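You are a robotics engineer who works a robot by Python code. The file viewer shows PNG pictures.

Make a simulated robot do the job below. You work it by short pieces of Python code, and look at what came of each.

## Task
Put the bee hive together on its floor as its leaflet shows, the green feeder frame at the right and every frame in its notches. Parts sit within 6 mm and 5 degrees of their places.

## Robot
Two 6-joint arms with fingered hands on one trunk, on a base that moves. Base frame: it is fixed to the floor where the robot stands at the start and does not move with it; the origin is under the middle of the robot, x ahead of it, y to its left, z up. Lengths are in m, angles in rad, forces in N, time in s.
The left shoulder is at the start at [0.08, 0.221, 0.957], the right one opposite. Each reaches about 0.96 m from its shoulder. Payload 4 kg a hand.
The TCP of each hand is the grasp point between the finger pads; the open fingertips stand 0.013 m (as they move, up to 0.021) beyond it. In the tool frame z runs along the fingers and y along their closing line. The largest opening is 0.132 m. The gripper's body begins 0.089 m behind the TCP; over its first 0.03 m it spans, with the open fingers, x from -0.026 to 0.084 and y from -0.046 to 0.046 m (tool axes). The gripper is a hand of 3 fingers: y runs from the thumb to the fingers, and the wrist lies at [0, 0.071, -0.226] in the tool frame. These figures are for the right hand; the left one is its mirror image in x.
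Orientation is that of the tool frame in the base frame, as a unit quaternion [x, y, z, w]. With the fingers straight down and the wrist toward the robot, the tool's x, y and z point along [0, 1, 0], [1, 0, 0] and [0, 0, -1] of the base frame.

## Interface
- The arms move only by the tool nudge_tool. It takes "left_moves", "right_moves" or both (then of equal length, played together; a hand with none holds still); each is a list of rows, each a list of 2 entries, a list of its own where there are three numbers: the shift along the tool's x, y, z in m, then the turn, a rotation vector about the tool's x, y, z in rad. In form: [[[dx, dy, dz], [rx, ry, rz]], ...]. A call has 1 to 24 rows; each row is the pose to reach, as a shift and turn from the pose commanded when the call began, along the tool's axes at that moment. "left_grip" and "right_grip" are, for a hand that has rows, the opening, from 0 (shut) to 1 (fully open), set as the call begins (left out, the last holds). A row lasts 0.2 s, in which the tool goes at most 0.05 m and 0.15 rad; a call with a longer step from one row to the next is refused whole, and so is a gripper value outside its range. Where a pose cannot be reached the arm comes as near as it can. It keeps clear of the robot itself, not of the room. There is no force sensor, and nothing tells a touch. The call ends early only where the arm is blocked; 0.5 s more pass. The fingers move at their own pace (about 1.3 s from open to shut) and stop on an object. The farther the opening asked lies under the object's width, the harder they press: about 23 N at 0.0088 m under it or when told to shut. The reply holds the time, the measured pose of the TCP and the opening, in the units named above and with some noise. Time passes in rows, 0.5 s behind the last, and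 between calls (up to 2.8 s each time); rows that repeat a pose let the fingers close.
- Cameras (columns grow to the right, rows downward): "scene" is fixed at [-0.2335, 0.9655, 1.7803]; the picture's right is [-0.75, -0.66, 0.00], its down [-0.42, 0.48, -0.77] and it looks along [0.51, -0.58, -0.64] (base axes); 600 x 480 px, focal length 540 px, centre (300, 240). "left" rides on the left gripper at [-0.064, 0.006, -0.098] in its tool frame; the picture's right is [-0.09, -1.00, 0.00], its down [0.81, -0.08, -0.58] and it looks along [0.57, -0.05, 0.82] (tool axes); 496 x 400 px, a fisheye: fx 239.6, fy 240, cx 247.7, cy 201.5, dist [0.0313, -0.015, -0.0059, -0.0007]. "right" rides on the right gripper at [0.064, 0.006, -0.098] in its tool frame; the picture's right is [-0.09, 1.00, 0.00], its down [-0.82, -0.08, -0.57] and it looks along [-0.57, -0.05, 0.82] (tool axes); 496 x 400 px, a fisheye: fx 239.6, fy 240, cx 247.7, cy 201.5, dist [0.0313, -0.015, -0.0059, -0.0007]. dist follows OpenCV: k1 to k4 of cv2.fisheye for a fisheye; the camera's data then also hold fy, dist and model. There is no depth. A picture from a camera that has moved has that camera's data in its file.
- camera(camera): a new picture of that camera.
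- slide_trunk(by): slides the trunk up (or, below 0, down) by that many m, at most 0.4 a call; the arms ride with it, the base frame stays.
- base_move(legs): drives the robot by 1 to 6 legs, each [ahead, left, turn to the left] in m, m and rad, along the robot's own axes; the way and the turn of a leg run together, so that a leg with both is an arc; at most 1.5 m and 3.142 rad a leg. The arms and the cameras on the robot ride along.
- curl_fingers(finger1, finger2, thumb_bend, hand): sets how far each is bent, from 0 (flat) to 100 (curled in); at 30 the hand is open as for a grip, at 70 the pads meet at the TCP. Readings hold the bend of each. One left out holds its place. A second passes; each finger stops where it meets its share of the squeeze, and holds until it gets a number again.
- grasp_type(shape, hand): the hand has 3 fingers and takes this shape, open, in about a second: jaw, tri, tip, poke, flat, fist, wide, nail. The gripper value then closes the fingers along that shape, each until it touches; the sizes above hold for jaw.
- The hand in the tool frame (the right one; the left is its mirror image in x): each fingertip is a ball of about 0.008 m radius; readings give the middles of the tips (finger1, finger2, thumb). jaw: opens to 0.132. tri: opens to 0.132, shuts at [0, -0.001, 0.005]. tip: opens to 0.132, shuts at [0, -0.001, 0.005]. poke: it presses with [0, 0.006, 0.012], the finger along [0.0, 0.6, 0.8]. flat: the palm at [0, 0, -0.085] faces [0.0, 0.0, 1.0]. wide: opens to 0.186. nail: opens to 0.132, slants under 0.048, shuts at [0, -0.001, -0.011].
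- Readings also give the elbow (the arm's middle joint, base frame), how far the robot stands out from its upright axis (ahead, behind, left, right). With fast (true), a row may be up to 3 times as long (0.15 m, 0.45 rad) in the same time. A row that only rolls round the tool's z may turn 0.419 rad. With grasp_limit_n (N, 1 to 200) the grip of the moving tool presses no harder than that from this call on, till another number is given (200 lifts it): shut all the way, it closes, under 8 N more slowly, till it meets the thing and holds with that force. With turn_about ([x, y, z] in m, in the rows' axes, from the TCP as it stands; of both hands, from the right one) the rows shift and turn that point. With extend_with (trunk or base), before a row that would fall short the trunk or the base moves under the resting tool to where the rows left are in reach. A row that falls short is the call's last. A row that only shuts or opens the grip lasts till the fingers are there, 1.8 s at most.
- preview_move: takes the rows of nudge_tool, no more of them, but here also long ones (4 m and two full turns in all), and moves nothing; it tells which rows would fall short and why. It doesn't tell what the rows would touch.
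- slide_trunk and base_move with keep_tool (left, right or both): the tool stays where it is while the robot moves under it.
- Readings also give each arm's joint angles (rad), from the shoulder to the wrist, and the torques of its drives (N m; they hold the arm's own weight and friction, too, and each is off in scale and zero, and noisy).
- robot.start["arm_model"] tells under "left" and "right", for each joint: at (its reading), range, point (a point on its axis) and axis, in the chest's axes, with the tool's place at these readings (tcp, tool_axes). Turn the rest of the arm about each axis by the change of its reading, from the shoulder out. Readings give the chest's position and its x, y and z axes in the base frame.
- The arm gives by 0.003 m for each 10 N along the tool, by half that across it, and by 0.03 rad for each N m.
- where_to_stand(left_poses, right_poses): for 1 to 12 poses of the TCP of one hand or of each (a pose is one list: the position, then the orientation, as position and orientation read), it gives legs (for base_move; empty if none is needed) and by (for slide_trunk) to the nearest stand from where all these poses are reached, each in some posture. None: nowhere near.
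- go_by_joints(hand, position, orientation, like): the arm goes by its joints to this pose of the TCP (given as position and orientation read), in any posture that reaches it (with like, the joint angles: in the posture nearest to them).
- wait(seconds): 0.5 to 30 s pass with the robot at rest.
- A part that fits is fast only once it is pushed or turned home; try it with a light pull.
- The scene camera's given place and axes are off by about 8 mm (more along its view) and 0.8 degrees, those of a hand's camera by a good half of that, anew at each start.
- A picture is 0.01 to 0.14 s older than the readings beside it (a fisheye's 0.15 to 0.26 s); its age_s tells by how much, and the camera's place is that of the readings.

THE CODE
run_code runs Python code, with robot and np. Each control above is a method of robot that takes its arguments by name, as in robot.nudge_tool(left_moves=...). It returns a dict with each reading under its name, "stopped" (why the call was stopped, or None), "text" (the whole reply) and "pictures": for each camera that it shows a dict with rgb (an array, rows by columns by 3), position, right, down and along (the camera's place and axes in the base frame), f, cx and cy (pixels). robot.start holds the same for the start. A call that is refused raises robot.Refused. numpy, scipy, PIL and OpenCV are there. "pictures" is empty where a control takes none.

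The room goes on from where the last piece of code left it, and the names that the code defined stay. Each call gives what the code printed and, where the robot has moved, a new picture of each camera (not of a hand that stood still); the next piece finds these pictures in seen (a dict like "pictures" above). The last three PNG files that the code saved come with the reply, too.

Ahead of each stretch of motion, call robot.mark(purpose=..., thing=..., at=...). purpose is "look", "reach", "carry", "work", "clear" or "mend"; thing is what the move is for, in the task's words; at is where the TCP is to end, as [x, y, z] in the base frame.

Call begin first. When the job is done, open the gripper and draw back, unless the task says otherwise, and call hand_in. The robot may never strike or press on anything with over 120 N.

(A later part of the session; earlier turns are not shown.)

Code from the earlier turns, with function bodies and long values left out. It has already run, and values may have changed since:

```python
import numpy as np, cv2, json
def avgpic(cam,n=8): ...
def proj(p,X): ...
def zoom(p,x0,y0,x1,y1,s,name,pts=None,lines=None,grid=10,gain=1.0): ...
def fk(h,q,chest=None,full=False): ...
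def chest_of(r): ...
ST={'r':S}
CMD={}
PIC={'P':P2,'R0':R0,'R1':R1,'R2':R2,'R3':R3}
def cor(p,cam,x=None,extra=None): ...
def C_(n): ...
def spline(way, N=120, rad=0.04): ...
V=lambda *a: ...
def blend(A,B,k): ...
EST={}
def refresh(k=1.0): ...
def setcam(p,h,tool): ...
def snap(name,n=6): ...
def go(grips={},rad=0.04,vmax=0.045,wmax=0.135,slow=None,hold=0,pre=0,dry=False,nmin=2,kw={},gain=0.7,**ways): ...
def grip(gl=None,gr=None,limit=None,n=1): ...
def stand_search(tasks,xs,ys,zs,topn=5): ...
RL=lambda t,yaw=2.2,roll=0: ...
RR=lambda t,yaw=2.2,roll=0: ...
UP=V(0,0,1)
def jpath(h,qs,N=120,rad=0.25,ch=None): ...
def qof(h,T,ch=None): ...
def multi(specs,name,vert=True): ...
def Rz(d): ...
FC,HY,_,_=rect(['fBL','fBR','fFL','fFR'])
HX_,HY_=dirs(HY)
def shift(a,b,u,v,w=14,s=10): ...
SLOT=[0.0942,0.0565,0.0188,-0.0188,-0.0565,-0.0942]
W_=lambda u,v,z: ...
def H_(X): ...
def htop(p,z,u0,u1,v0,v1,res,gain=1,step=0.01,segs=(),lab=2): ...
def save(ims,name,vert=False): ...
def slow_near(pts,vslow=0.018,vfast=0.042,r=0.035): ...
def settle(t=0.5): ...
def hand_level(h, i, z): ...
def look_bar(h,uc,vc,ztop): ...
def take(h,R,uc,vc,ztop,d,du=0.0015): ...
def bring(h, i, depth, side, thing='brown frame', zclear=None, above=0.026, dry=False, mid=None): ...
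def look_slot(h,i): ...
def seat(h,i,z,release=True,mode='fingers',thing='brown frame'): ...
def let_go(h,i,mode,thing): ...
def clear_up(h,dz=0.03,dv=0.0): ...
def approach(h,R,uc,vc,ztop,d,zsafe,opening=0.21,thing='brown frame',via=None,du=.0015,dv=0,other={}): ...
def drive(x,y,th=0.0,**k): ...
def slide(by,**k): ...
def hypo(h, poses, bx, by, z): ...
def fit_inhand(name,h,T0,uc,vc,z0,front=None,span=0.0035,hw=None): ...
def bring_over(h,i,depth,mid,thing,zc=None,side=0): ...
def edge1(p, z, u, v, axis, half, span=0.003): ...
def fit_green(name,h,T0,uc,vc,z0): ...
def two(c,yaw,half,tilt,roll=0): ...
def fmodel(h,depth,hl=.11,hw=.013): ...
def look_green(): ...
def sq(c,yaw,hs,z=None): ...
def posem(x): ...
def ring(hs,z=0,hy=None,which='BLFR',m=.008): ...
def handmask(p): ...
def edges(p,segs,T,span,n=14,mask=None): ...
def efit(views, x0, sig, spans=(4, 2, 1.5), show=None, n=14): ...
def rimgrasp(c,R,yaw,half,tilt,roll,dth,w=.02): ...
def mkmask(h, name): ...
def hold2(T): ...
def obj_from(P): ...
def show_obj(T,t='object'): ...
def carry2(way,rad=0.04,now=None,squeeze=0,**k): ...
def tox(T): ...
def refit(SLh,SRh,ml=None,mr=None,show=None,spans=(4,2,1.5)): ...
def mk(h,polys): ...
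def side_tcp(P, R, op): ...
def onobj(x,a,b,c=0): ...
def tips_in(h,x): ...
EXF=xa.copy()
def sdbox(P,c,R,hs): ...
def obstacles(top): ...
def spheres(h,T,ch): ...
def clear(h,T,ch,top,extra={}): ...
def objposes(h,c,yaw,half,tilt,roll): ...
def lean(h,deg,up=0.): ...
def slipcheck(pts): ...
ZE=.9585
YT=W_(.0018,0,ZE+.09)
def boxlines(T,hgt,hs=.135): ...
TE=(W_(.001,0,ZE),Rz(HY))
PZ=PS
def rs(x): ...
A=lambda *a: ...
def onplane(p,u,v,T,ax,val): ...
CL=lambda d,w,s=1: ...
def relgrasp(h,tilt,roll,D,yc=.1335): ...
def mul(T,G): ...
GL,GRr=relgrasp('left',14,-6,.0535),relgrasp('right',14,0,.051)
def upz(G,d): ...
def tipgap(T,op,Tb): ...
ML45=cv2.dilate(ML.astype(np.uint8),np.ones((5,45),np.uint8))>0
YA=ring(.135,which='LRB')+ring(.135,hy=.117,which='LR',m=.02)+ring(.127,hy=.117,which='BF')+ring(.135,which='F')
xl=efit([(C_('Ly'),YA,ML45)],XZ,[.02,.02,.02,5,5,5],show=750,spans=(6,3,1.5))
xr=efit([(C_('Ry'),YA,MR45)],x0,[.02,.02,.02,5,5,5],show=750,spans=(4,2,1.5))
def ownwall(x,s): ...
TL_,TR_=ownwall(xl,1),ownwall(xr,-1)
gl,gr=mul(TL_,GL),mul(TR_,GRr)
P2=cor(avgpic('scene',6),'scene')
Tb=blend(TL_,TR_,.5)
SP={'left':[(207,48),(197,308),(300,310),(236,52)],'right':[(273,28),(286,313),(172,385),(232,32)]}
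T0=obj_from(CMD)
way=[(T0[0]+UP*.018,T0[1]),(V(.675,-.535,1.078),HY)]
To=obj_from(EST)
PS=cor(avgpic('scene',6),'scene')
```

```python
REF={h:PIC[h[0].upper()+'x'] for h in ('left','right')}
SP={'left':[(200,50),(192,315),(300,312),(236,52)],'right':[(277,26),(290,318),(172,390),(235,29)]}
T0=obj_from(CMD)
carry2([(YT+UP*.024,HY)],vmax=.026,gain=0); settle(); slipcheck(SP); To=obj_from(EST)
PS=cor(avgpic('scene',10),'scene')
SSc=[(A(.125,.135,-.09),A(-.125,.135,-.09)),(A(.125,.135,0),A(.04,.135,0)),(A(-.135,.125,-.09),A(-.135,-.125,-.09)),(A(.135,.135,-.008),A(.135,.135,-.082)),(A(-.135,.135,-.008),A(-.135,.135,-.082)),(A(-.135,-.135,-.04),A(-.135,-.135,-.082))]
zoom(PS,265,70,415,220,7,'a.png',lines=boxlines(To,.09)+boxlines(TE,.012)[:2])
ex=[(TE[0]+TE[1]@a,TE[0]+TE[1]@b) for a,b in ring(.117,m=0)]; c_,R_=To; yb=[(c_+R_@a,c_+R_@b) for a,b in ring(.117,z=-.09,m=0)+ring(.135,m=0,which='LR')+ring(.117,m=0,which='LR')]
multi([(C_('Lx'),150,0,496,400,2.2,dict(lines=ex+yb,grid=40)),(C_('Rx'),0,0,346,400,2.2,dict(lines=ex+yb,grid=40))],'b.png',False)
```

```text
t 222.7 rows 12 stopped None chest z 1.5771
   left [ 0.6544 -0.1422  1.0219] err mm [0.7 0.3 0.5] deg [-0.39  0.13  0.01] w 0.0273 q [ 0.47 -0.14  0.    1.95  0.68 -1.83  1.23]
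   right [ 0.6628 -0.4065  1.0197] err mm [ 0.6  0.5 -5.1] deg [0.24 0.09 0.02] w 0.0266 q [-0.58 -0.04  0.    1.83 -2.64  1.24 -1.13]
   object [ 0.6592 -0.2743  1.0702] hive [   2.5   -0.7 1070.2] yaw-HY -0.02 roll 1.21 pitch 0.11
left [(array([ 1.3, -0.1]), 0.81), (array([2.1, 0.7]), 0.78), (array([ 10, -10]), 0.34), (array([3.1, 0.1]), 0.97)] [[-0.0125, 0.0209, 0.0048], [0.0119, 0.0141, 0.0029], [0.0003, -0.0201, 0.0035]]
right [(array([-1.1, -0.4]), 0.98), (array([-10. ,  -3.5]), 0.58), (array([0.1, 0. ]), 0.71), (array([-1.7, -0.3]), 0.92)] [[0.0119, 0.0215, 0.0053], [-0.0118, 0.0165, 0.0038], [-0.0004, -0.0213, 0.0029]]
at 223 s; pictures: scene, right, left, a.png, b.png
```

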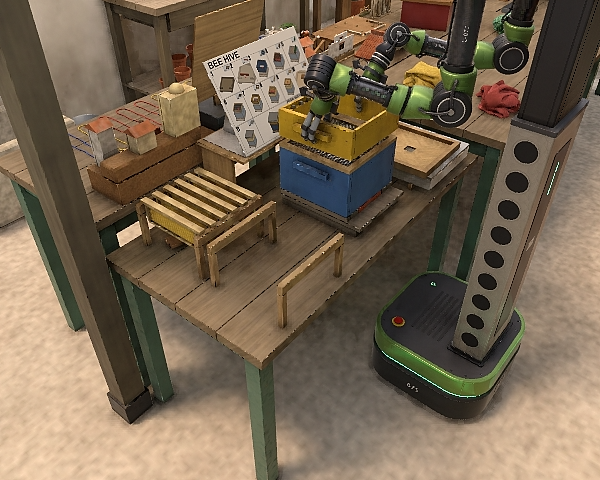

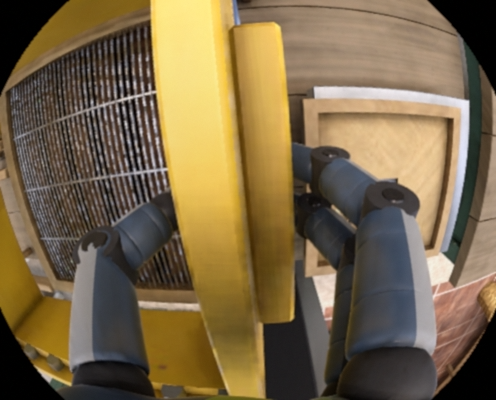

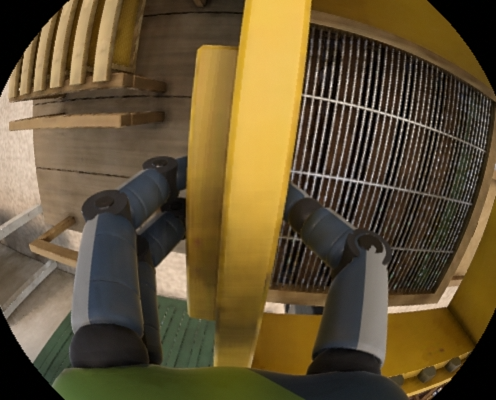

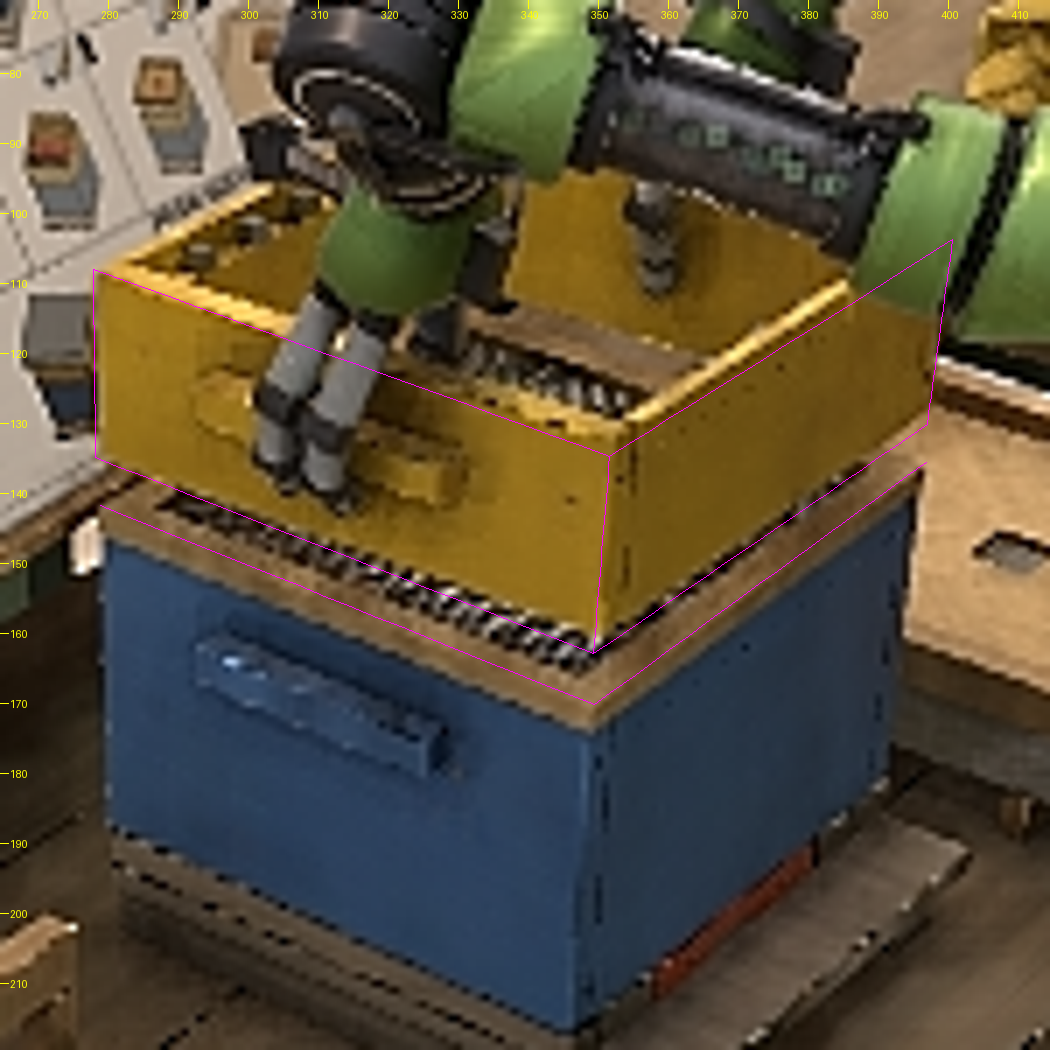

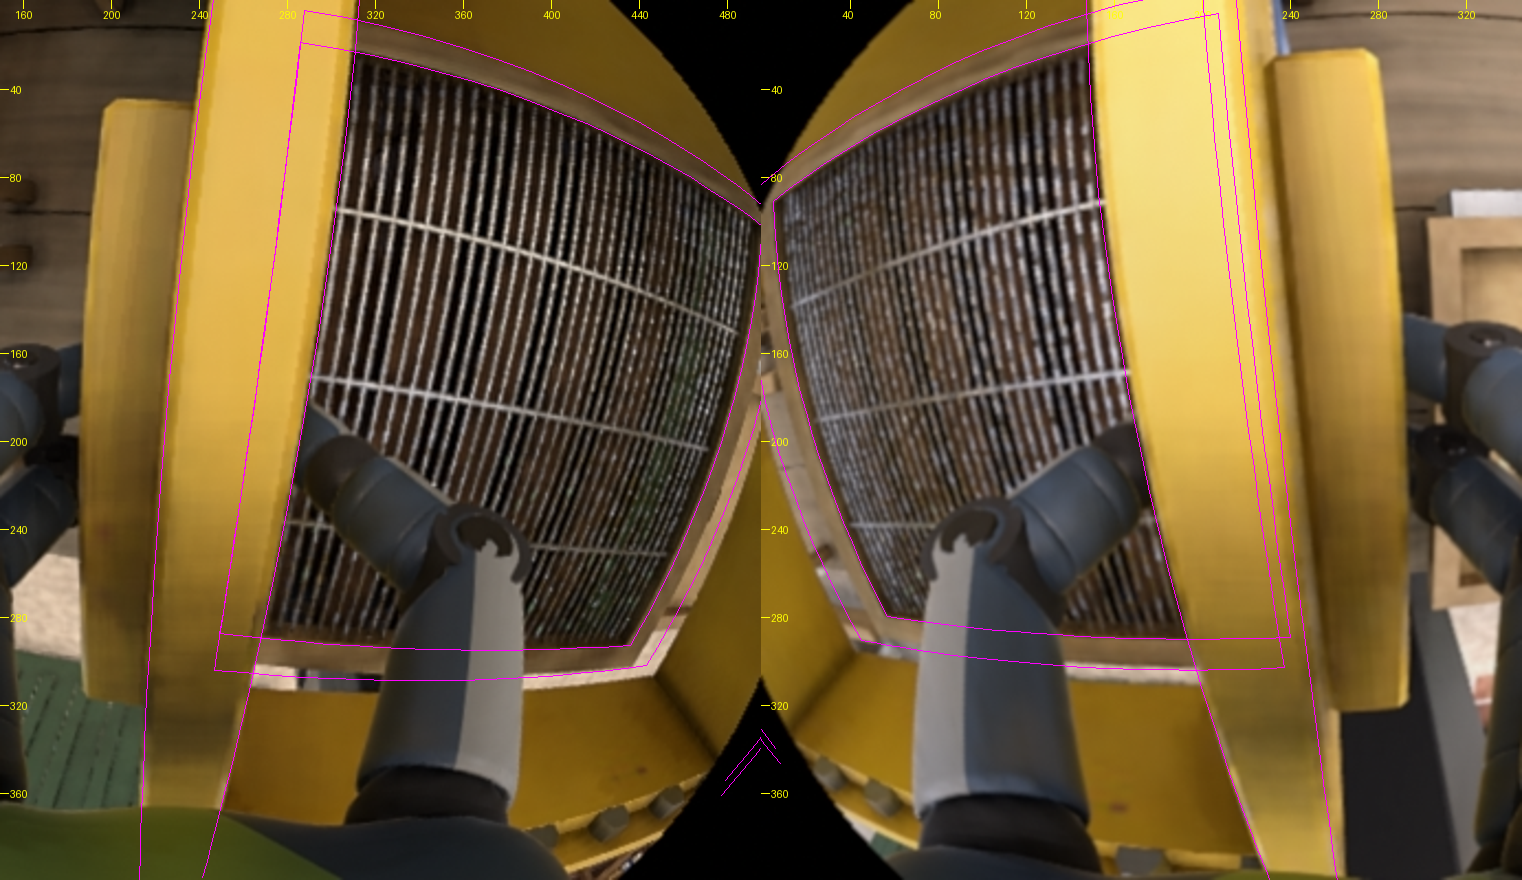

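```python
BL_=ring(.117,z=-.09,which='BFR')+[(A(.05,.117,0),A(-.08,.117,0)),(A(.05,.135,0),A(-.06,.135,0)),(A(.065,.138,-.025),A(.065,.149,-.025)),(A(-.065,.14,-.025),A(-.065,.149,-.025)),(A(.06,.151,-.025),A(-.06,.151,-.025))]
BR_=ring(.117,z=-.09,which='BFL')+[(A(.05,-.117,0),A(-.08,-.117,0)),(A(.065,-.138,-.025),A(.065,-.149,-.025)),(A(-.065,-.141,-.025),A(-.065,-.149,-.025)),(A(.06,-.151,-.025),A(-.06,-.151,-.025))]
MLy=mk('left',[[(285,175),(395,230),(395,400),(305,400),(305,275),(285,235)],[(60,140),(188,140),(188,250),(170,260),(170,400),(60,400)],[(0,360),(496,360),(496,400),(0,400)]])
MRy=mk('right',[[(175,185),(62,228),(62,400),(158,400),(150,275),(180,235)],[(292,135),(440,135),(440,400),(322,400),(322,250),(292,240)],[(0,385),(496,385),(496,400),(0,400)]])
# hide what the held wall covers, for the far edges
def wallmask(M,poly): m=M.astype(np.uint8); cv2.fillPoly(m,[np.array(poly,np.int32)],1); return m>0
WLm=wallmask(MLy,[(190,0),(316,0),(296,180),(256,365),(180,365)]); WRm=wallmask(MRy,[(145,0),(290,0),(300,400),(222,400),(165,190)])
x0=tox(To)+[0,0,.003,0,0,1.2]
L,Rr_=C_('Lx'),C_('Rx')
xb=efit([(L,BL_[:3],WLm),(L,BL_[3:],MLy),(Rr_,BR_[:3],WRm),(Rr_,BR_[3:],MRy),(PS,SSc)],x0,[.02,.02,.02,5,5,5],spans=(4,2,1.5))
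xbl=efit([(L,BL_[:3],WLm),(L,BL_[3:],MLy)],xb,[.02,.02,.02,5,5,5],spans=(3,1.5)); xbr=efit([(Rr_,BR_[:3],WRm),(Rr_,BR_[3:],MRy)],xb,[.02,.02,.02,5,5,5],spans=(3,1.5))
xel=efit([(L,ring(.117,which='BFR'),WLm)],EXF,[.02,.02,.001,5,.3,.3]); xer=efit([(Rr_,ring(.117,which='BFL'),WRm)],EXF,[.02,.02,.001,5,.3,.3])
T=posem(xb); c_,R_=T; yb=[(c_+R_@a,c_+R_@b) for a,b in BL_+BR_]
multi([(L,150,0,496,400,2,dict(lines=yb[:8],grid=40)),(Rr_,0,0,346,400,2,dict(lines=yb[8:],grid=40))],'b.png',False)
zoom(PS,265,70,415,220,6,'a.png',lines=boxlines(T,.09)+boxlines(TE,.012)[:2])
```

```text
px res by edge [(0, 10, 0.19), (2, 1, 0.19)]
   px res by edge [(0, 9, -0.22), (1, 14, 0.44), (2, 14, -0.01), (3, 14, 0.01), (4, 4, -0.54)]
   px res by edge [(0, 9, -0.35)]
   px res by edge [(0, 6, -0.08), (1, 14, -0.01), (2, 14, -0.0)]
   px res by edge [(0, 13, 0.51), (1, 14, -0.08), (2, 12, 0.59), (3, 14, 0.25), (4, 14, 0.4), (5, 13, -0.1)]
 pose [ 0.6591 -0.2739  1.0722] hive [   2.4   -0.3 1072.2] yaw-HY 0.17 roll 1.00 pitch 0.66
   px res by edge [(0, 11, 0.07), (1, 5, -0.26), (2, 7, -0.11)]
   px res by edge [(0, 10, -0.15), (1, 14, -0.01), (2, 14, -0.0), (3, 14, 0.01)]
 pose [ 0.6587 -0.274   1.0741] hive [   2.    -0.4 1074.1] yaw-HY -0.06 roll 0.27 pitch 0.74
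   px res by edge [(0, 9, 0.06), (1, 4, -0.42), (2, 6, 0.18)]
   px res by edge [(0, 6, -0.01), (1, 14, -0.03), (2, 14, 0.0)]
 pose [ 0.6587 -0.2741  1.0738] hive [   2.1   -0.5 1073.8] yaw-HY 0.47 roll 1.70 pitch 0.96
   px res by edge [(0, 13, -0.01), (1, 6, 0.05), (2, 11, 0.01)]
 pose [ 0.6577 -0.2706  0.9586] hive [  1.1   3.  958.6] yaw-HY -0.18 roll -0.17 pitch -0.28
   px res by edge [(0, 12, 0.0), (1, 3, -0.01), (2, 13, -0.02)]
 pose [ 0.6574 -0.2718  0.9582] hive [  0.8   1.9 958.2] yaw-HY 0.01 roll -0.19 pitch 0.01
at 223 s; pictures: b.png, a.png
```

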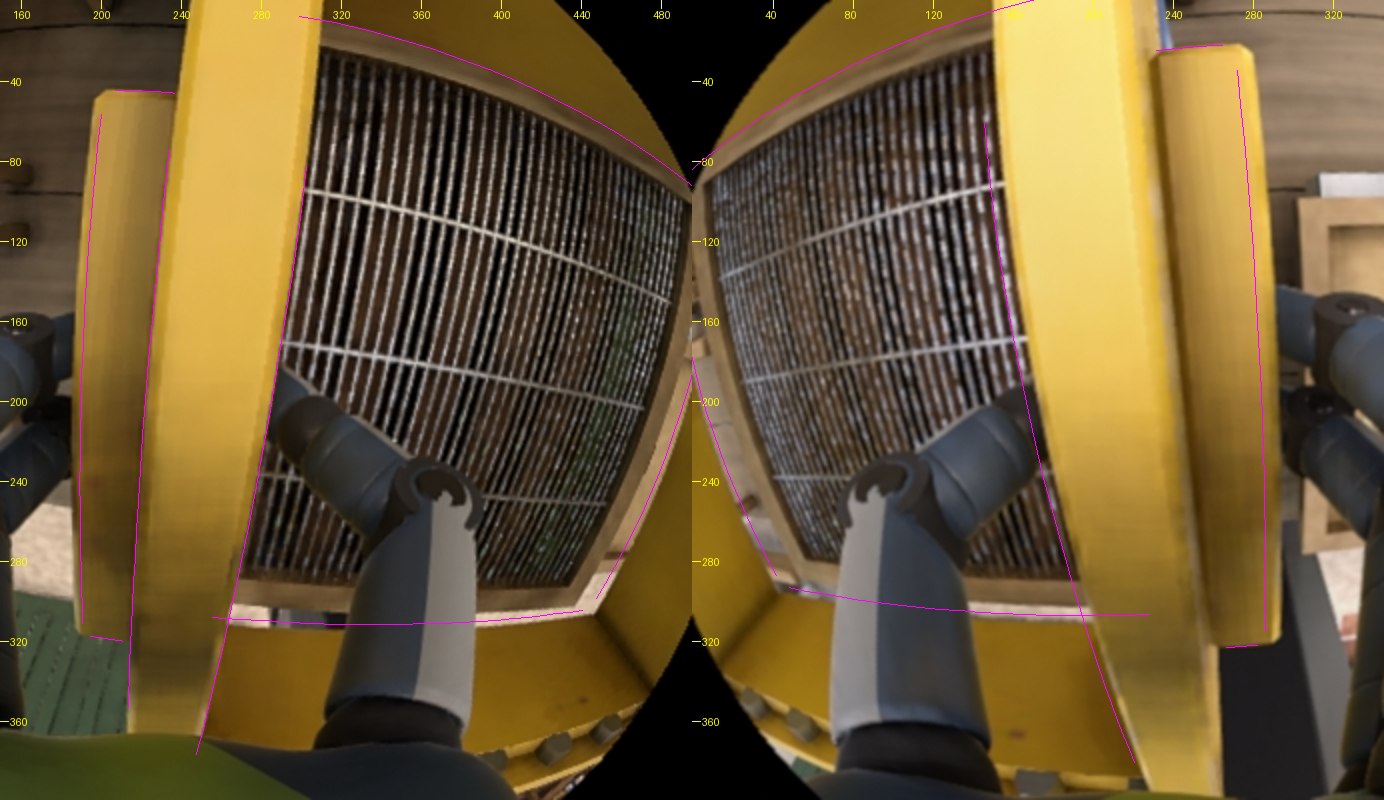

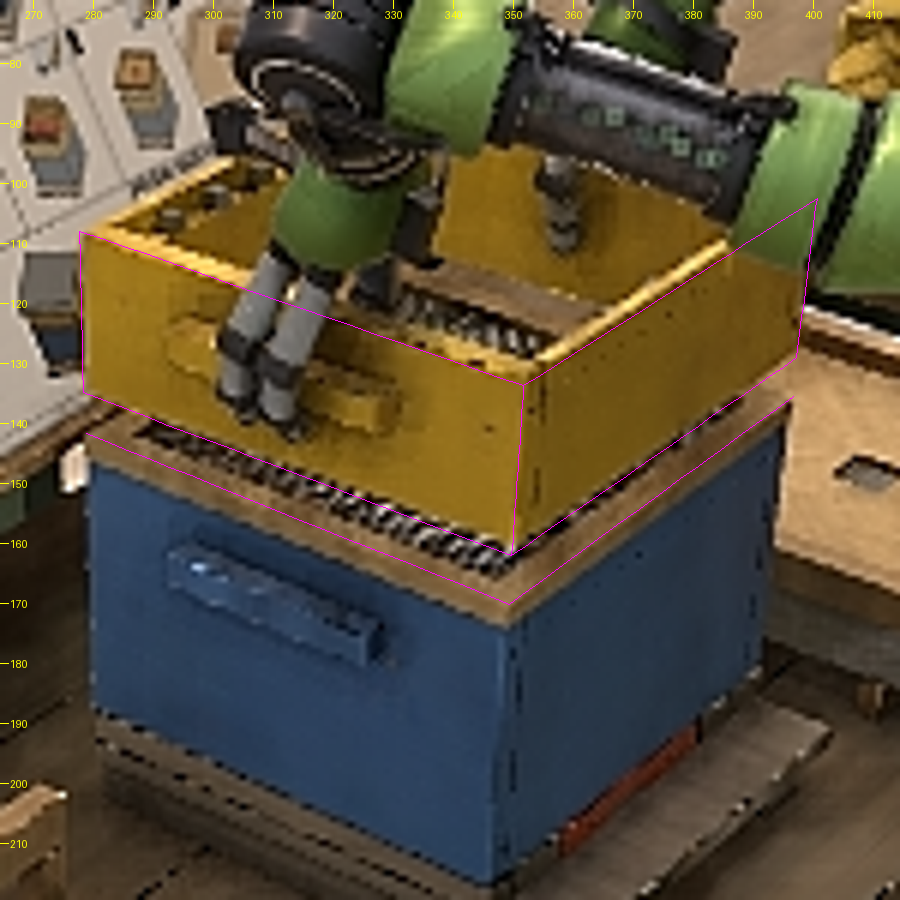

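```python
Tn=posem(np.r_[.6588,-.2741,1.0735,HY+.15,.8,.8]); hold2(Tn)
TG=W_(.0015,.0014,ZE+.0905)
carry2([(TG+UP*.010,HY-.05),(TG-UP*.001,HY-.05)],rad=[0,.005,0],now=Tn,vmax=.007,gain=0); settle(); snap('Lx'); snap('Rx'); L,Rr_=C_('Lx'),C_('Rx'); PS=cor(avgpic('scene',8),'scene')
x0=tox(obj_from(EST)); print(ST['r']['left_joint torques'],ST['r']['right_joint torques'])
xbl=efit([(L,BL_[:3],WLm),(L,BL_[3:],MLy)],x0,[.02,.02,.02,5,1,1],spans=(3,1.5)); xbr=efit([(Rr_,BR_[:3],WRm),(Rr_,BR_[3:],MRy)],x0,[.02,.02,.02,5,1,1],spans=(3,1.5))
zoom(PS,265,80,415,230,7,'a.png')
```

```text
t 224.6 rows 5 stopped None chest z 1.5771
   left [ 0.6531 -0.142   0.9958] err mm [-1.4 -0.8  1.5] deg [-0.24 -0.07 -0.01] w 0.0273 q [ 0.48 -0.15  0.    1.88  0.69 -1.77  1.16]
   right [ 0.6626 -0.4059  0.9982] err mm [ 0.6 -0.4 -0.4] deg [ 0.19  0.26 -0.1 ] w 0.0268 q [-0.6  -0.05  0.    1.78 -2.65  1.17 -1.15]
   object [ 0.6574 -0.2728  1.0497] hive [   0.7    0.8 1049.7] yaw-HY 0.38 roll -0.19 pitch 0.03
[0.9, 15.66, 0.14, 11.19, -0.9, 0.32, -0.5] [1.01, 7.4, -0.73, 7.47, -1.7, 0.38, -0.18]
   px res by edge [(0, 10, -0.02), (1, 5, -0.16), (2, 7, -0.13)]
   px res by edge [(0, 11, 0.26), (1, 12, -0.24), (2, 14, 0.07), (3, 14, -0.14)]
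 pose [ 0.6556 -0.2731  1.0502] hive [  -1.     0.6 1050.2] yaw-HY -0.28 roll -0.68 pitch -0.60
   px res by edge [(0, 9, 0.09), (1, 5, -0.11), (2, 7, 0.04)]
   px res by edge [(0, 11, 0.06), (1, 14, -0.03), (3, 11, -0.09)]
 pose [ 0.6568 -0.2739  1.0518] hive [   0.1   -0.2 1051.8] yaw-HY 0.47 roll 0.61 pitch -0.24
at 225 s; pictures: scene, right, left, a.png
```

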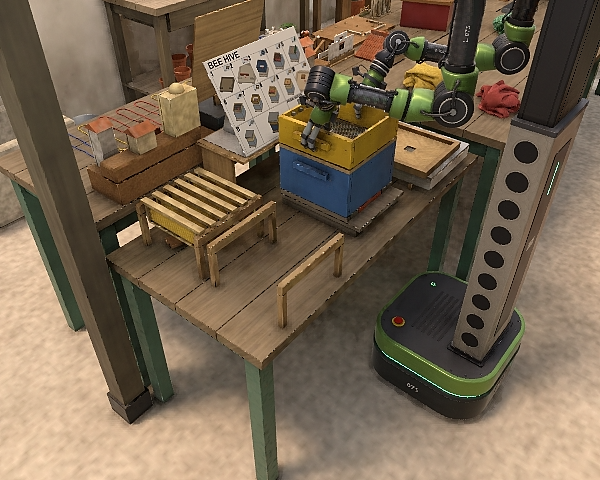

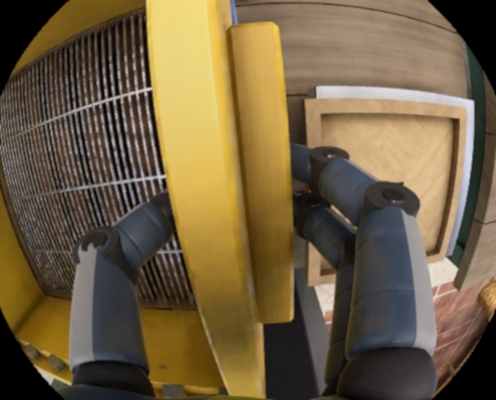

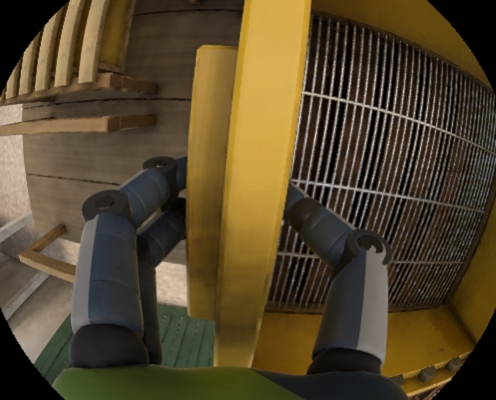

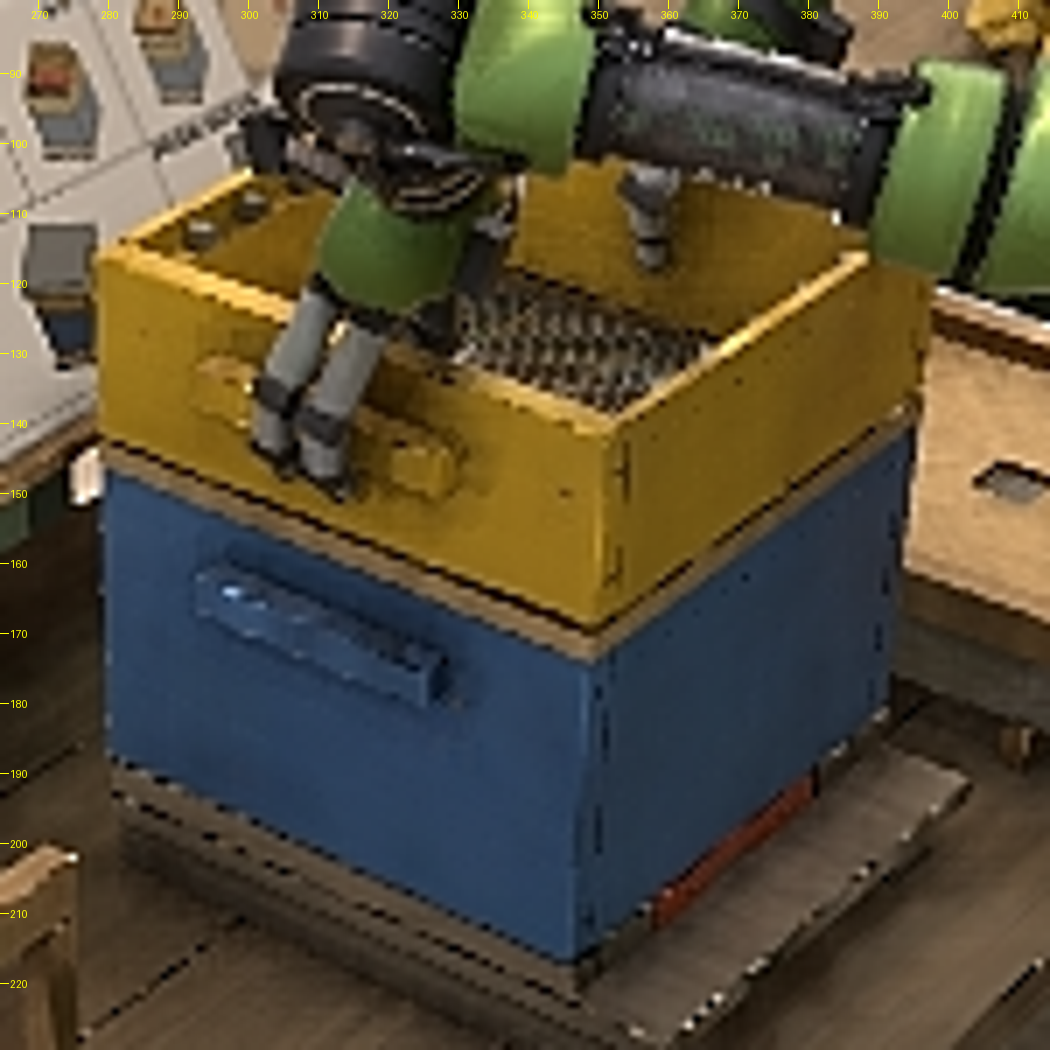

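```python
T0=obj_from(CMD); d=HX_*.0015+HY_*.0012
carry2([(T0[0]+d-UP*.0008,T0[1]),(T0[0]+d-UP*.0035,T0[1])],rad=[0,.001,0],vmax=.003,gain=0); snap('Lx'); snap('Rx'); L,Rr_=C_('Lx'),C_('Rx'); PS=cor(avgpic('scene',8),'scene')
x0=tox(obj_from(EST)); print(ST['r']['left_joint torques'],ST['r']['right_joint torques'])
xbl=efit([(L,BL_[:3],WLm),(L,BL_[3:],MLy)],x0,[.02,.02,.02,5,1,1],spans=(3,1.5)); xbr=efit([(Rr_,BR_[:3],WRm),(Rr_,BR_[3:],MRy)],x0,[.02,.02,.02,5,1,1],spans=(3,1.5))
zoom(PS,265,80,415,230,7,'a.png')
```

```text
t 226.1 rows 2 stopped None chest z 1.5769
   left [ 0.6554 -0.1405  0.9939] err mm [ 0.1 -0.2  2.3] deg [-0.03 -0.09  0.05] w 0.0265 q [ 0.48 -0.14  0.    1.87  0.69 -1.77  1.15]
   right [ 0.6643 -0.4051  0.995 ] err mm [ 0.5 -0.6  0.2] deg [-0.07  0.08 -0.15] w 0.0269 q [-0.6  -0.04  0.    1.76 -2.66  1.16 -1.15]
   object [ 0.6593 -0.2719  1.0471] hive [   2.7    1.7 1047.1] yaw-HY 0.26 roll 0.08 pitch -0.03
[0.9, 12.51, 0.04, 8.66, -1.13, 0.05, -0.41] [0.94, 8.02, -0.51, 6.71, -1.89, 0.13, -0.27]
   px res by edge [(0, 11, -0.44), (1, 7, 0.87), (2, 7, 0.35)]
   px res by edge [(0, 12, 0.11), (1, 14, -0.18), (2, 14, 0.07), (3, 14, -0.07)]
 pose [ 0.6593 -0.271   1.0477] hive [   2.8    2.6 1047.7] yaw-HY -0.08 roll -0.75 pitch 0.29
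   px res by edge [(0, 9, -0.07), (1, 3, 1.09), (2, 7, -0.07)]
   px res by edge [(0, 12, -0.08), (1, 14, 0.0), (2, 14, -0.0), (3, 4, 1.13)]
 pose [ 0.6591 -0.2725  1.0482] hive [   2.4    1.1 1048.2] yaw-HY 0.80 roll 0.60 pitch 0.67
at 226 s; pictures: scene, right, a.png
```

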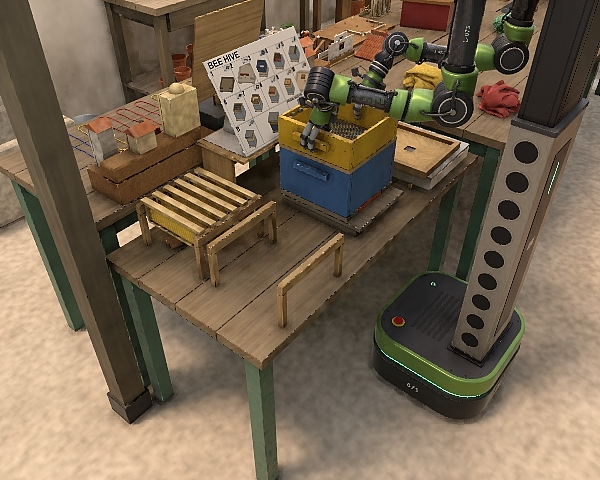

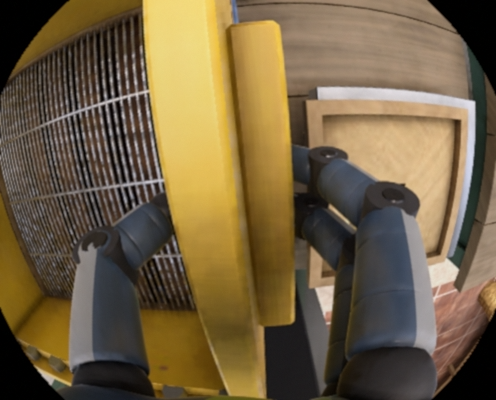

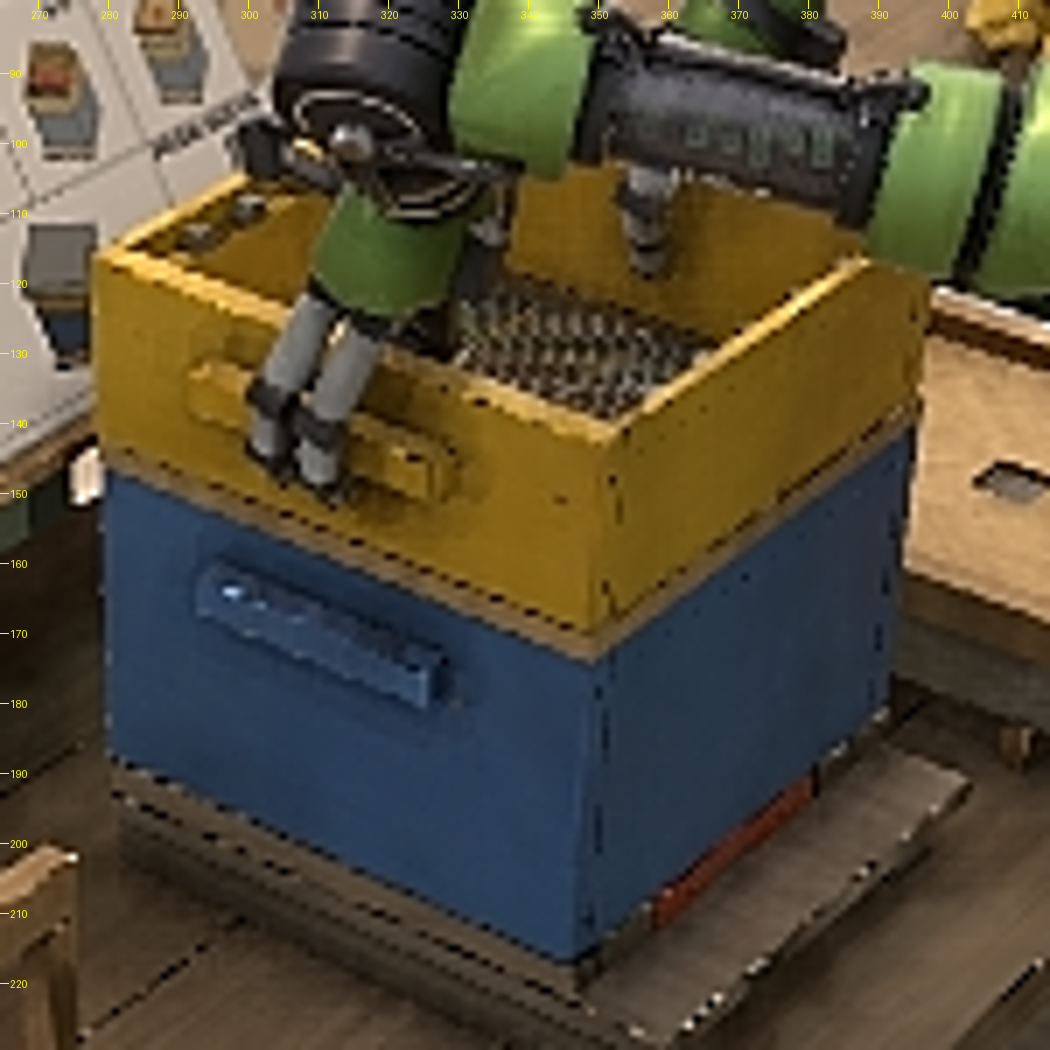

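```python
robot.mark(purpose='clear',thing='yellow super box',at=(CMD['left'][0]+UP*.09).tolist())
P1=PS; grip(gl=.45,gr=.45); refresh(1.0); snap('Lx'); snap('Rx'); PS=cor(avgpic('scene',8),'scene'); print([shift(P1,PS,*p,w=7,s=4) for p in [(351,141),(279,117),(349,168),(380,122)]])
print(tips_in('left',xbl),tips_in('right',xbr))
ZY=1.049
for tilt in (4,8,12):
    R=RL(tilt,HY,2)
    tasks=[('left',V(.84,y,z),R) for y in (.275,.055) for z in (.88,.98)]+[('left',W_(.002,SLOT[i],z),R) for i in (0,5) for z in (1.05,1.15)]+[('left',V(.73,.03,1.15),R)]
    print(tilt,stand_search(tasks,[.2,.24,.28,.32,.36],[-.12,-.08,-.04,0],[1.50,1.54,1.58],4))
```

```text
t 228.2 left [ 0.6556 -0.1393  0.9938] w 0.0592 [[-0.012, 0.0368, 0.0052], [0.0118, 0.0369, 0.0047], [0.0004, -0.0388, 0.0043]] [-3.56, 9.92, -0.3, 8.2, 0.81, -0.16, -0.44]
t 228.2 right [ 0.6644 -0.4067  0.9946] w 0.0591 [[0.0118, 0.0372, 0.0047], [-0.0118, 0.0369, 0.0058], [0.0004, -0.0387, 0.0042]] [-0.6, 8.42, -0.54, 7.83, 0.05, -0.26, 0.05]
[(array([-0., -0.]), 0.98), (array([-0., -0.]), 1.0), (array([0., 0.]), 0.98), (array([-0.,  0.]), 1.0)]
[[12.8, 169.5, -50.5], [-10.3, 169.7, -56.2], [2.4, 94.3, -60.0]] [[11.5, -172.4, -52.5], [-11.0, -171.8, -59.7], [2.0, -96.4, -57.3]]
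4 [(0.25, 0.32, 0.0, 1.58), (0.24, 0.28, 0.0, 1.58), (0.22, 0.36, 0.0, 1.58), (0.19, 0.32, -0.04, 1.58)]
8 [(0.3, 0.32, 0.0, 1.58), (0.29, 0.28, 0.0, 1.58), (0.24, 0.32, -0.04, 1.58), (0.23, 0.36, 0.0, 1.58)]
12 [(0.35, 0.28, 0.0, 1.58), (0.29, 0.32, 0.0, 1.58), (0.29, 0.28, -0.04, 1.58), (0.26, 0.32, -0.04, 1.58)]
at 228 s; pictures: scene, right, left
```

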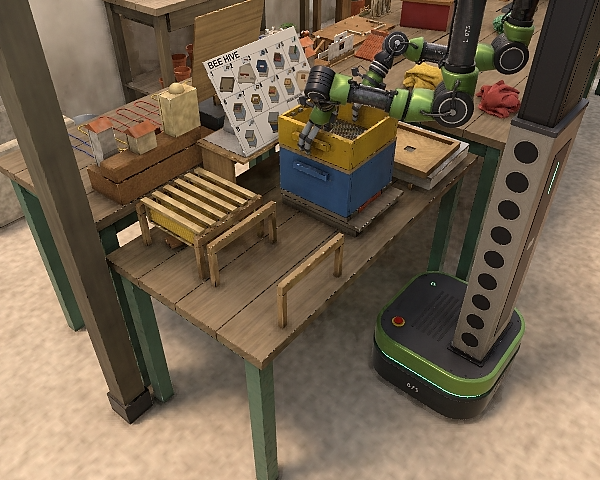

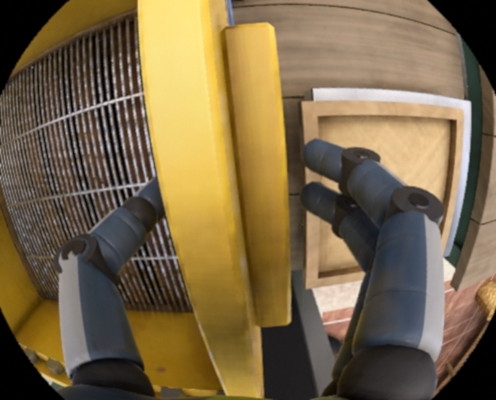

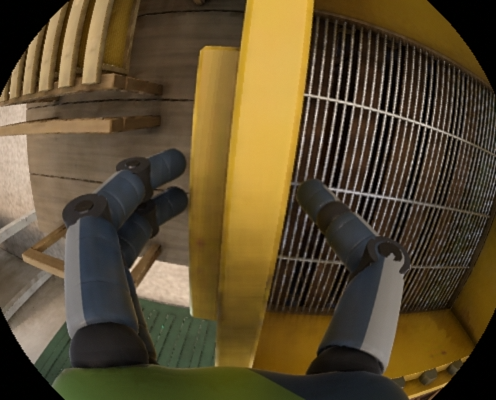

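```python
ch=chest_of(ST['r']); chn=(ch[0]+V(.29-.226,.47,0),ch[1])
def camview(h,T,pts):
    q=dict(PIC[h[0].upper()+'x']); setcam(q,h,T); return proj(cor(q,h),np.array(pts)).round()
cs=[W_(a*.125,b*.11,ZY) for a,b in [(1,1),(1,-1),(-1,1),(-1,-1)]]
for q in ([1.1,.15,0,1.95,-2.45,1.7,-1.7],[1.1,.15,0,1.95,-2.3,1.8,-1.5],[1.1,.15,0,1.95,-2.2,1.85,-1.9],[1.1,.1,0,2.0,-2.2,1.85,-1.2],[1.15,.1,0,2.0,-2.1,1.85,-2.2]):
    T=fk('right',np.array(q),chn); print(q,T[0].round(3),T[1][:,2].round(2),T[1][:,1].round(2),camview('right',T,cs).tolist())
```

```text
[1.1, 0.15, 0, 1.95, -2.45, 1.7, -1.7] [ 0.667 -0.634  1.149] [ 0.23 -0.43 -0.87] [-0.8  -0.59  0.09] [[50.0, 385.0], [56.0, 310.0], [173.0, 450.0], [228.0, 402.0]]
[1.1, 0.15, 0, 1.95, -2.3, 1.8, -1.5] [ 0.672 -0.583  1.144] [ 0.25 -0.21 -0.95] [-0.8  -0.59 -0.08] [[83.0, 337.0], [93.0, 256.0], [202.0, 401.0], [264.0, 351.0]]
[1.1, 0.15, 0, 1.95, -2.2, 1.85, -1.9] [ 0.704 -0.584  1.165] [ 0.47 -0.29 -0.83] [-0.55 -0.84 -0.02] [[28.0, 312.0], [79.0, 242.0], [123.0, 421.0], [210.0, 392.0]]
[1.1, 0.1, 0, 2.0, -2.2, 1.85, -1.2] [ 0.658 -0.522  1.14 ] [ 0.2   0.03 -0.98] [-0.87 -0.46 -0.19] [[122.0, 291.0], [118.0, 200.0], [247.0, 344.0], [310.0, 283.0]]
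[1.15, 0.1, 0, 2.0, -2.1, 1.85, -2.2] [ 0.71  -0.579  1.191] [ 0.66 -0.33 -0.68] [-0.39 -0.92  0.06] [[1.0, 292.0], [76.0, 238.0], [70.0, 426.0], [170.0, 417.0]]
at 228 s; pictures: none, as the robot has not moved
```

```python
RF=RL(8,HY,2)
Tp=fk('right',np.array([1.1,.15,0,1.95,-2.45,1.7,-1.7]),ch); cl,cr=CMD['left'],CMD['right']
wl=[(cl[0]+UP*.095,cl[1]),(V(.70,-.18,1.092),blend(cl,(cl[0],RF),.5)[1]),(V(.75,-.20,1.088),RF)]
wr=[(cr[0]+UP*.10,cr[1]),(V(.66,-.80,1.13),RR(20,2,3)),Tp]
kw_=dict(left=wl,right=wr,rad=[0,.018,.08,0],slow=slow_near([cl[0],cr[0],cl[0]+UP*.05],.022,.047,.03))
rows=go(**kw_,dry=True)
print([ (T[0].round(3).tolist(),Tr[0].round(3).tolist()) for T,Tr in zip(rows['left'][:8],rows['right'][:8])])
```

```text
check left min margin 0.04 at 10/21 lowest elbow [ 0.3021 -0.2443  1.2004]
 check right min margin -0.08 at 12/21 lowest elbow [ 0.3022 -0.6831  1.2001]
rows 21 right hand would fall short: row 12, 13, 14, 15 (row 12: joint 5 at its end (1 is at the shoulder); short by 0.031 m and 0.017 rad; another posture of the arm reaches the last pose; with extend_with the robot looks for a place from which the rows are in reach)
[([0.656, -0.139, 0.996], [0.664, -0.407, 1.004]), ([0.656, -0.139, 1.001], [0.664, -0.407, 1.024]), ([0.656, -0.139, 1.011], [0.664, -0.407, 1.061]), ([0.656, -0.139, 1.024], [0.664, -0.423, 1.096]), ([0.656, -0.139, 1.036], [0.664, -0.468, 1.1]), ([0.656, -0.139, 1.047], [0.663, -0.512, 1.104]), ([0.656, -0.139, 1.059], [0.663, -0.556, 1.108]), ([0.656, -0.139, 1.07], [0.662, -0.6, 1.112])]
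at 228 s; pictures: scene
```

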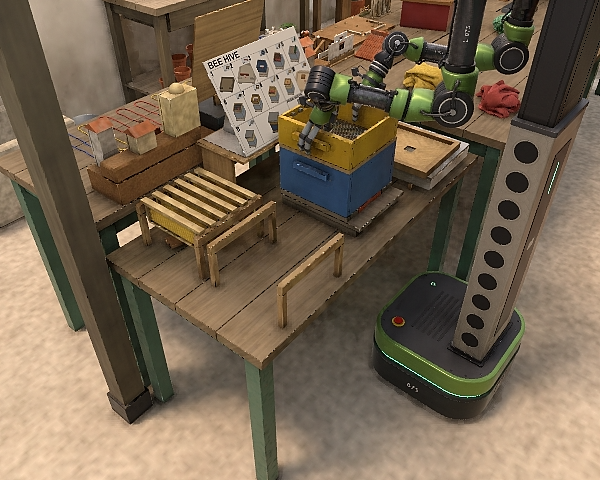

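```python
up=(cr[0]+UP*.095,cr[1]); qp=np.array([1.1,.15,0,1.95,-2.45,1.7,-1.7])
jp=jpath('right',[qof('right',up),qp],N=95); off=up[0]-jp[0][0]
jp=[(p+off*(1-i/94),R) for i,(p,R) in enumerate(jp)]
wr=[(cr[0]+UP*.095*t,cr[1]) for t in np.linspace(0,1,26)[:-1]]+jp
P=np.array([w[0] for w in wr]); Ps=P.copy()
for i in range(21,31): Ps[i]=P[i-3:i+4].mean(0)
wr=[(p,w[1]) for p,w in zip(Ps,wr)]
wl=[(cl[0]+UP*.095*t,cl[1]) for t in np.linspace(0,1,31)[:-1]]+spline([(cl[0]+UP*.095,cl[1]),(V(.76,-.205,1.088),RF)],N=90)
kw_=dict(left=wl,right=wr,slow=slow_near([cl[0],cr[0],cl[0]+UP*.05],.024,.047,.03))
rows=go(**kw_,dry=True); print(min(T[0][2] for T in rows['right'][6:]))
if len(rows['left'])<=24:
    go(**kw_)
    snap('Lx'); xy=efit([(C_('Lx'),YA,ML45)],[*W_(.002,.002,ZY),HY,0,0],[.02,.02,.02,5,1,1],show=750,spans=(4,2,1.5))
```

```text
check left min margin 0.03 at 4/23 lowest elbow [ 0.3022 -0.2442  1.2004]
 check right min margin 0.17 at 3/23 lowest elbow [ 0.328  -0.6707  1.201 ]
rows 23 every row is in reach
1.0983476964053633
t 233.9 rows 23 stopped None chest z 1.577
   left [ 0.7594 -0.2063  1.0886] err mm [-0.6 -1.3  0.6] deg [ 0.14 -0.43  0.26] w 0.0592 q [ 0.26  0.18  0.    1.78  0.79 -1.9   1.58]
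   right [ 0.6036 -1.1045  1.1471] err mm [ 0.6 -0.9 -2. ] deg [ 0.06 -0.26  0.23] w 0.0591 q [ 1.11  0.15  0.    1.95 -2.44  1.7  -1.71]
   px res by edge [(0, 1, -0.03), (1, 6, 0.09), (2, 14, -0.11), (4, 4, -0.1), (5, 14, 0.09), (6, 8, 0.12), (7, 7, -0.29)]
 pose [ 0.6594 -0.27    1.0465] hive [   2.8    3.6 1046.5] yaw-HY 0.12 roll -0.40 pitch 0.14
at 234 s; pictures: scene, right, left, a.png
```

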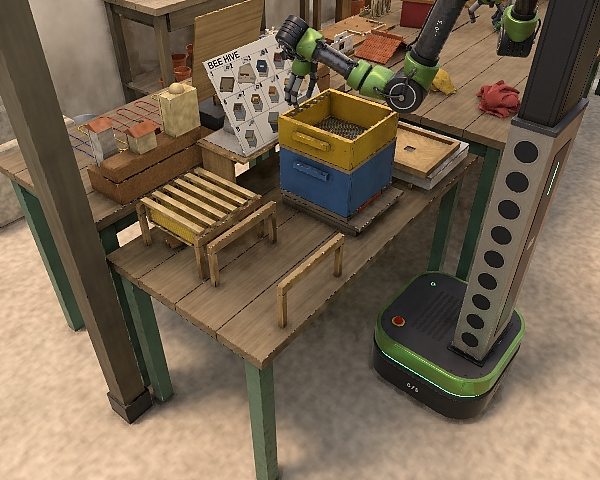

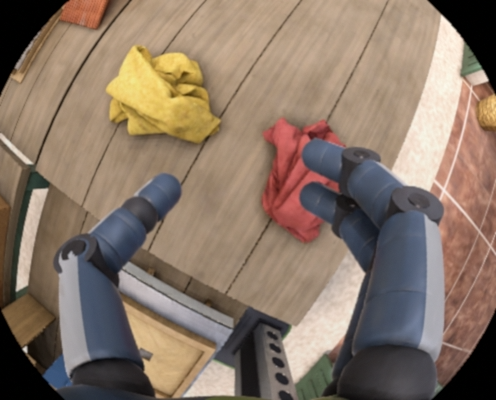

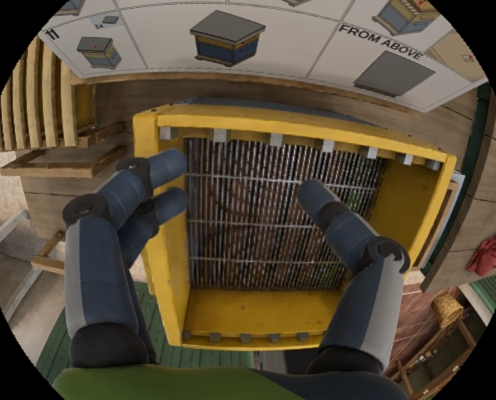

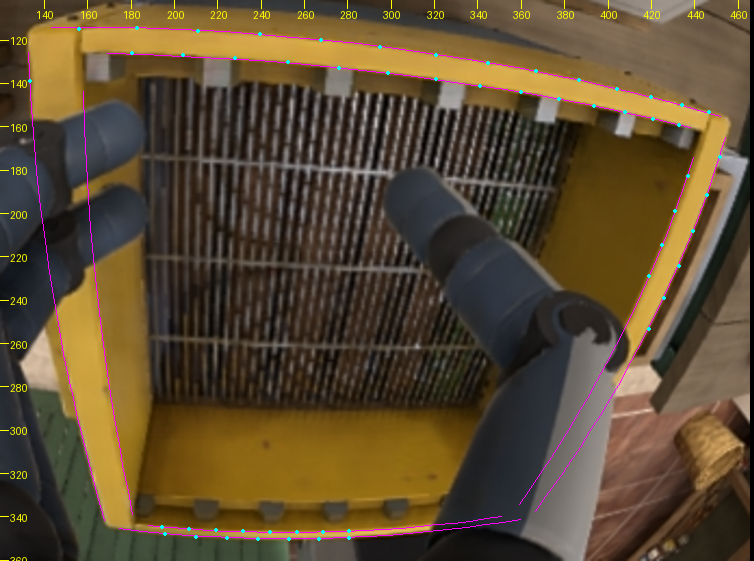

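```python
PS=cor(avgpic('scene',12),'scene'); PHIVE=PS
def vedges(hgt,hs=.135): return [(A(a*hs,b*hs,-.008),A(a*hs,b*hs,-hgt+.008)) for a,b in [(1,1),(-1,1),(-1,-1)]]
S_=[1e-2,1e-2,1e-5,5,1e-3,1e-3]
print('blue'); efit([(PS,vedges(.16)+ring(.135,which='LF')+ring(.135,z=-.16,which='LF'))],[*W_(.002,0,.9455),HY,0,0],S_,spans=(2,1.5))
print('yellow'); efit([(PS,vedges(.09)+ring(.135,which='RB')+ring(.135,z=-.09,which='LF')+ring(.135,which='L'))],[*W_(.002,0,1.0475),HY,0,0],S_,spans=(2,1.5))
robot.mark(purpose='reach',thing='light frame',at=[.84,.275,.88])
drive(.29,-.008); settle(); snap('Lr',8); snap('Rp')
save([htop(C_('Lr'),.882,.03,.36,.26,.60,.0003,1.2)],'a.png')
```

```text
blue
   px res by edge [(0, 13, 0.17), (1, 12, 0.07), (2, 12, -0.03), (3, 14, 0.0), (4, 13, 0.03), (5, 14, -0.2), (6, 14, 0.38)]
 pose [ 0.6571 -0.2716  0.9455] hive [  0.5   2.1 945.5] yaw-HY 0.09 roll -0.00 pitch 0.00
yellow
   px res by edge [(0, 14, -0.06), (1, 8, -0.56), (2, 13, 0.04), (3, 13, -0.21), (4, 9, -1.36), (5, 14, 0.76), (6, 14, 0.35), (7, 14, -0.18)]
 pose [ 0.6597 -0.2716  1.0475] hive [   3.1    1.9 1047.5] yaw-HY 0.61 roll 0.00 pitch 0.00
base [0.2909, -0.0016, 0.001] stopped None []
at 238 s; pictures: scene, right, left, a.png
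```

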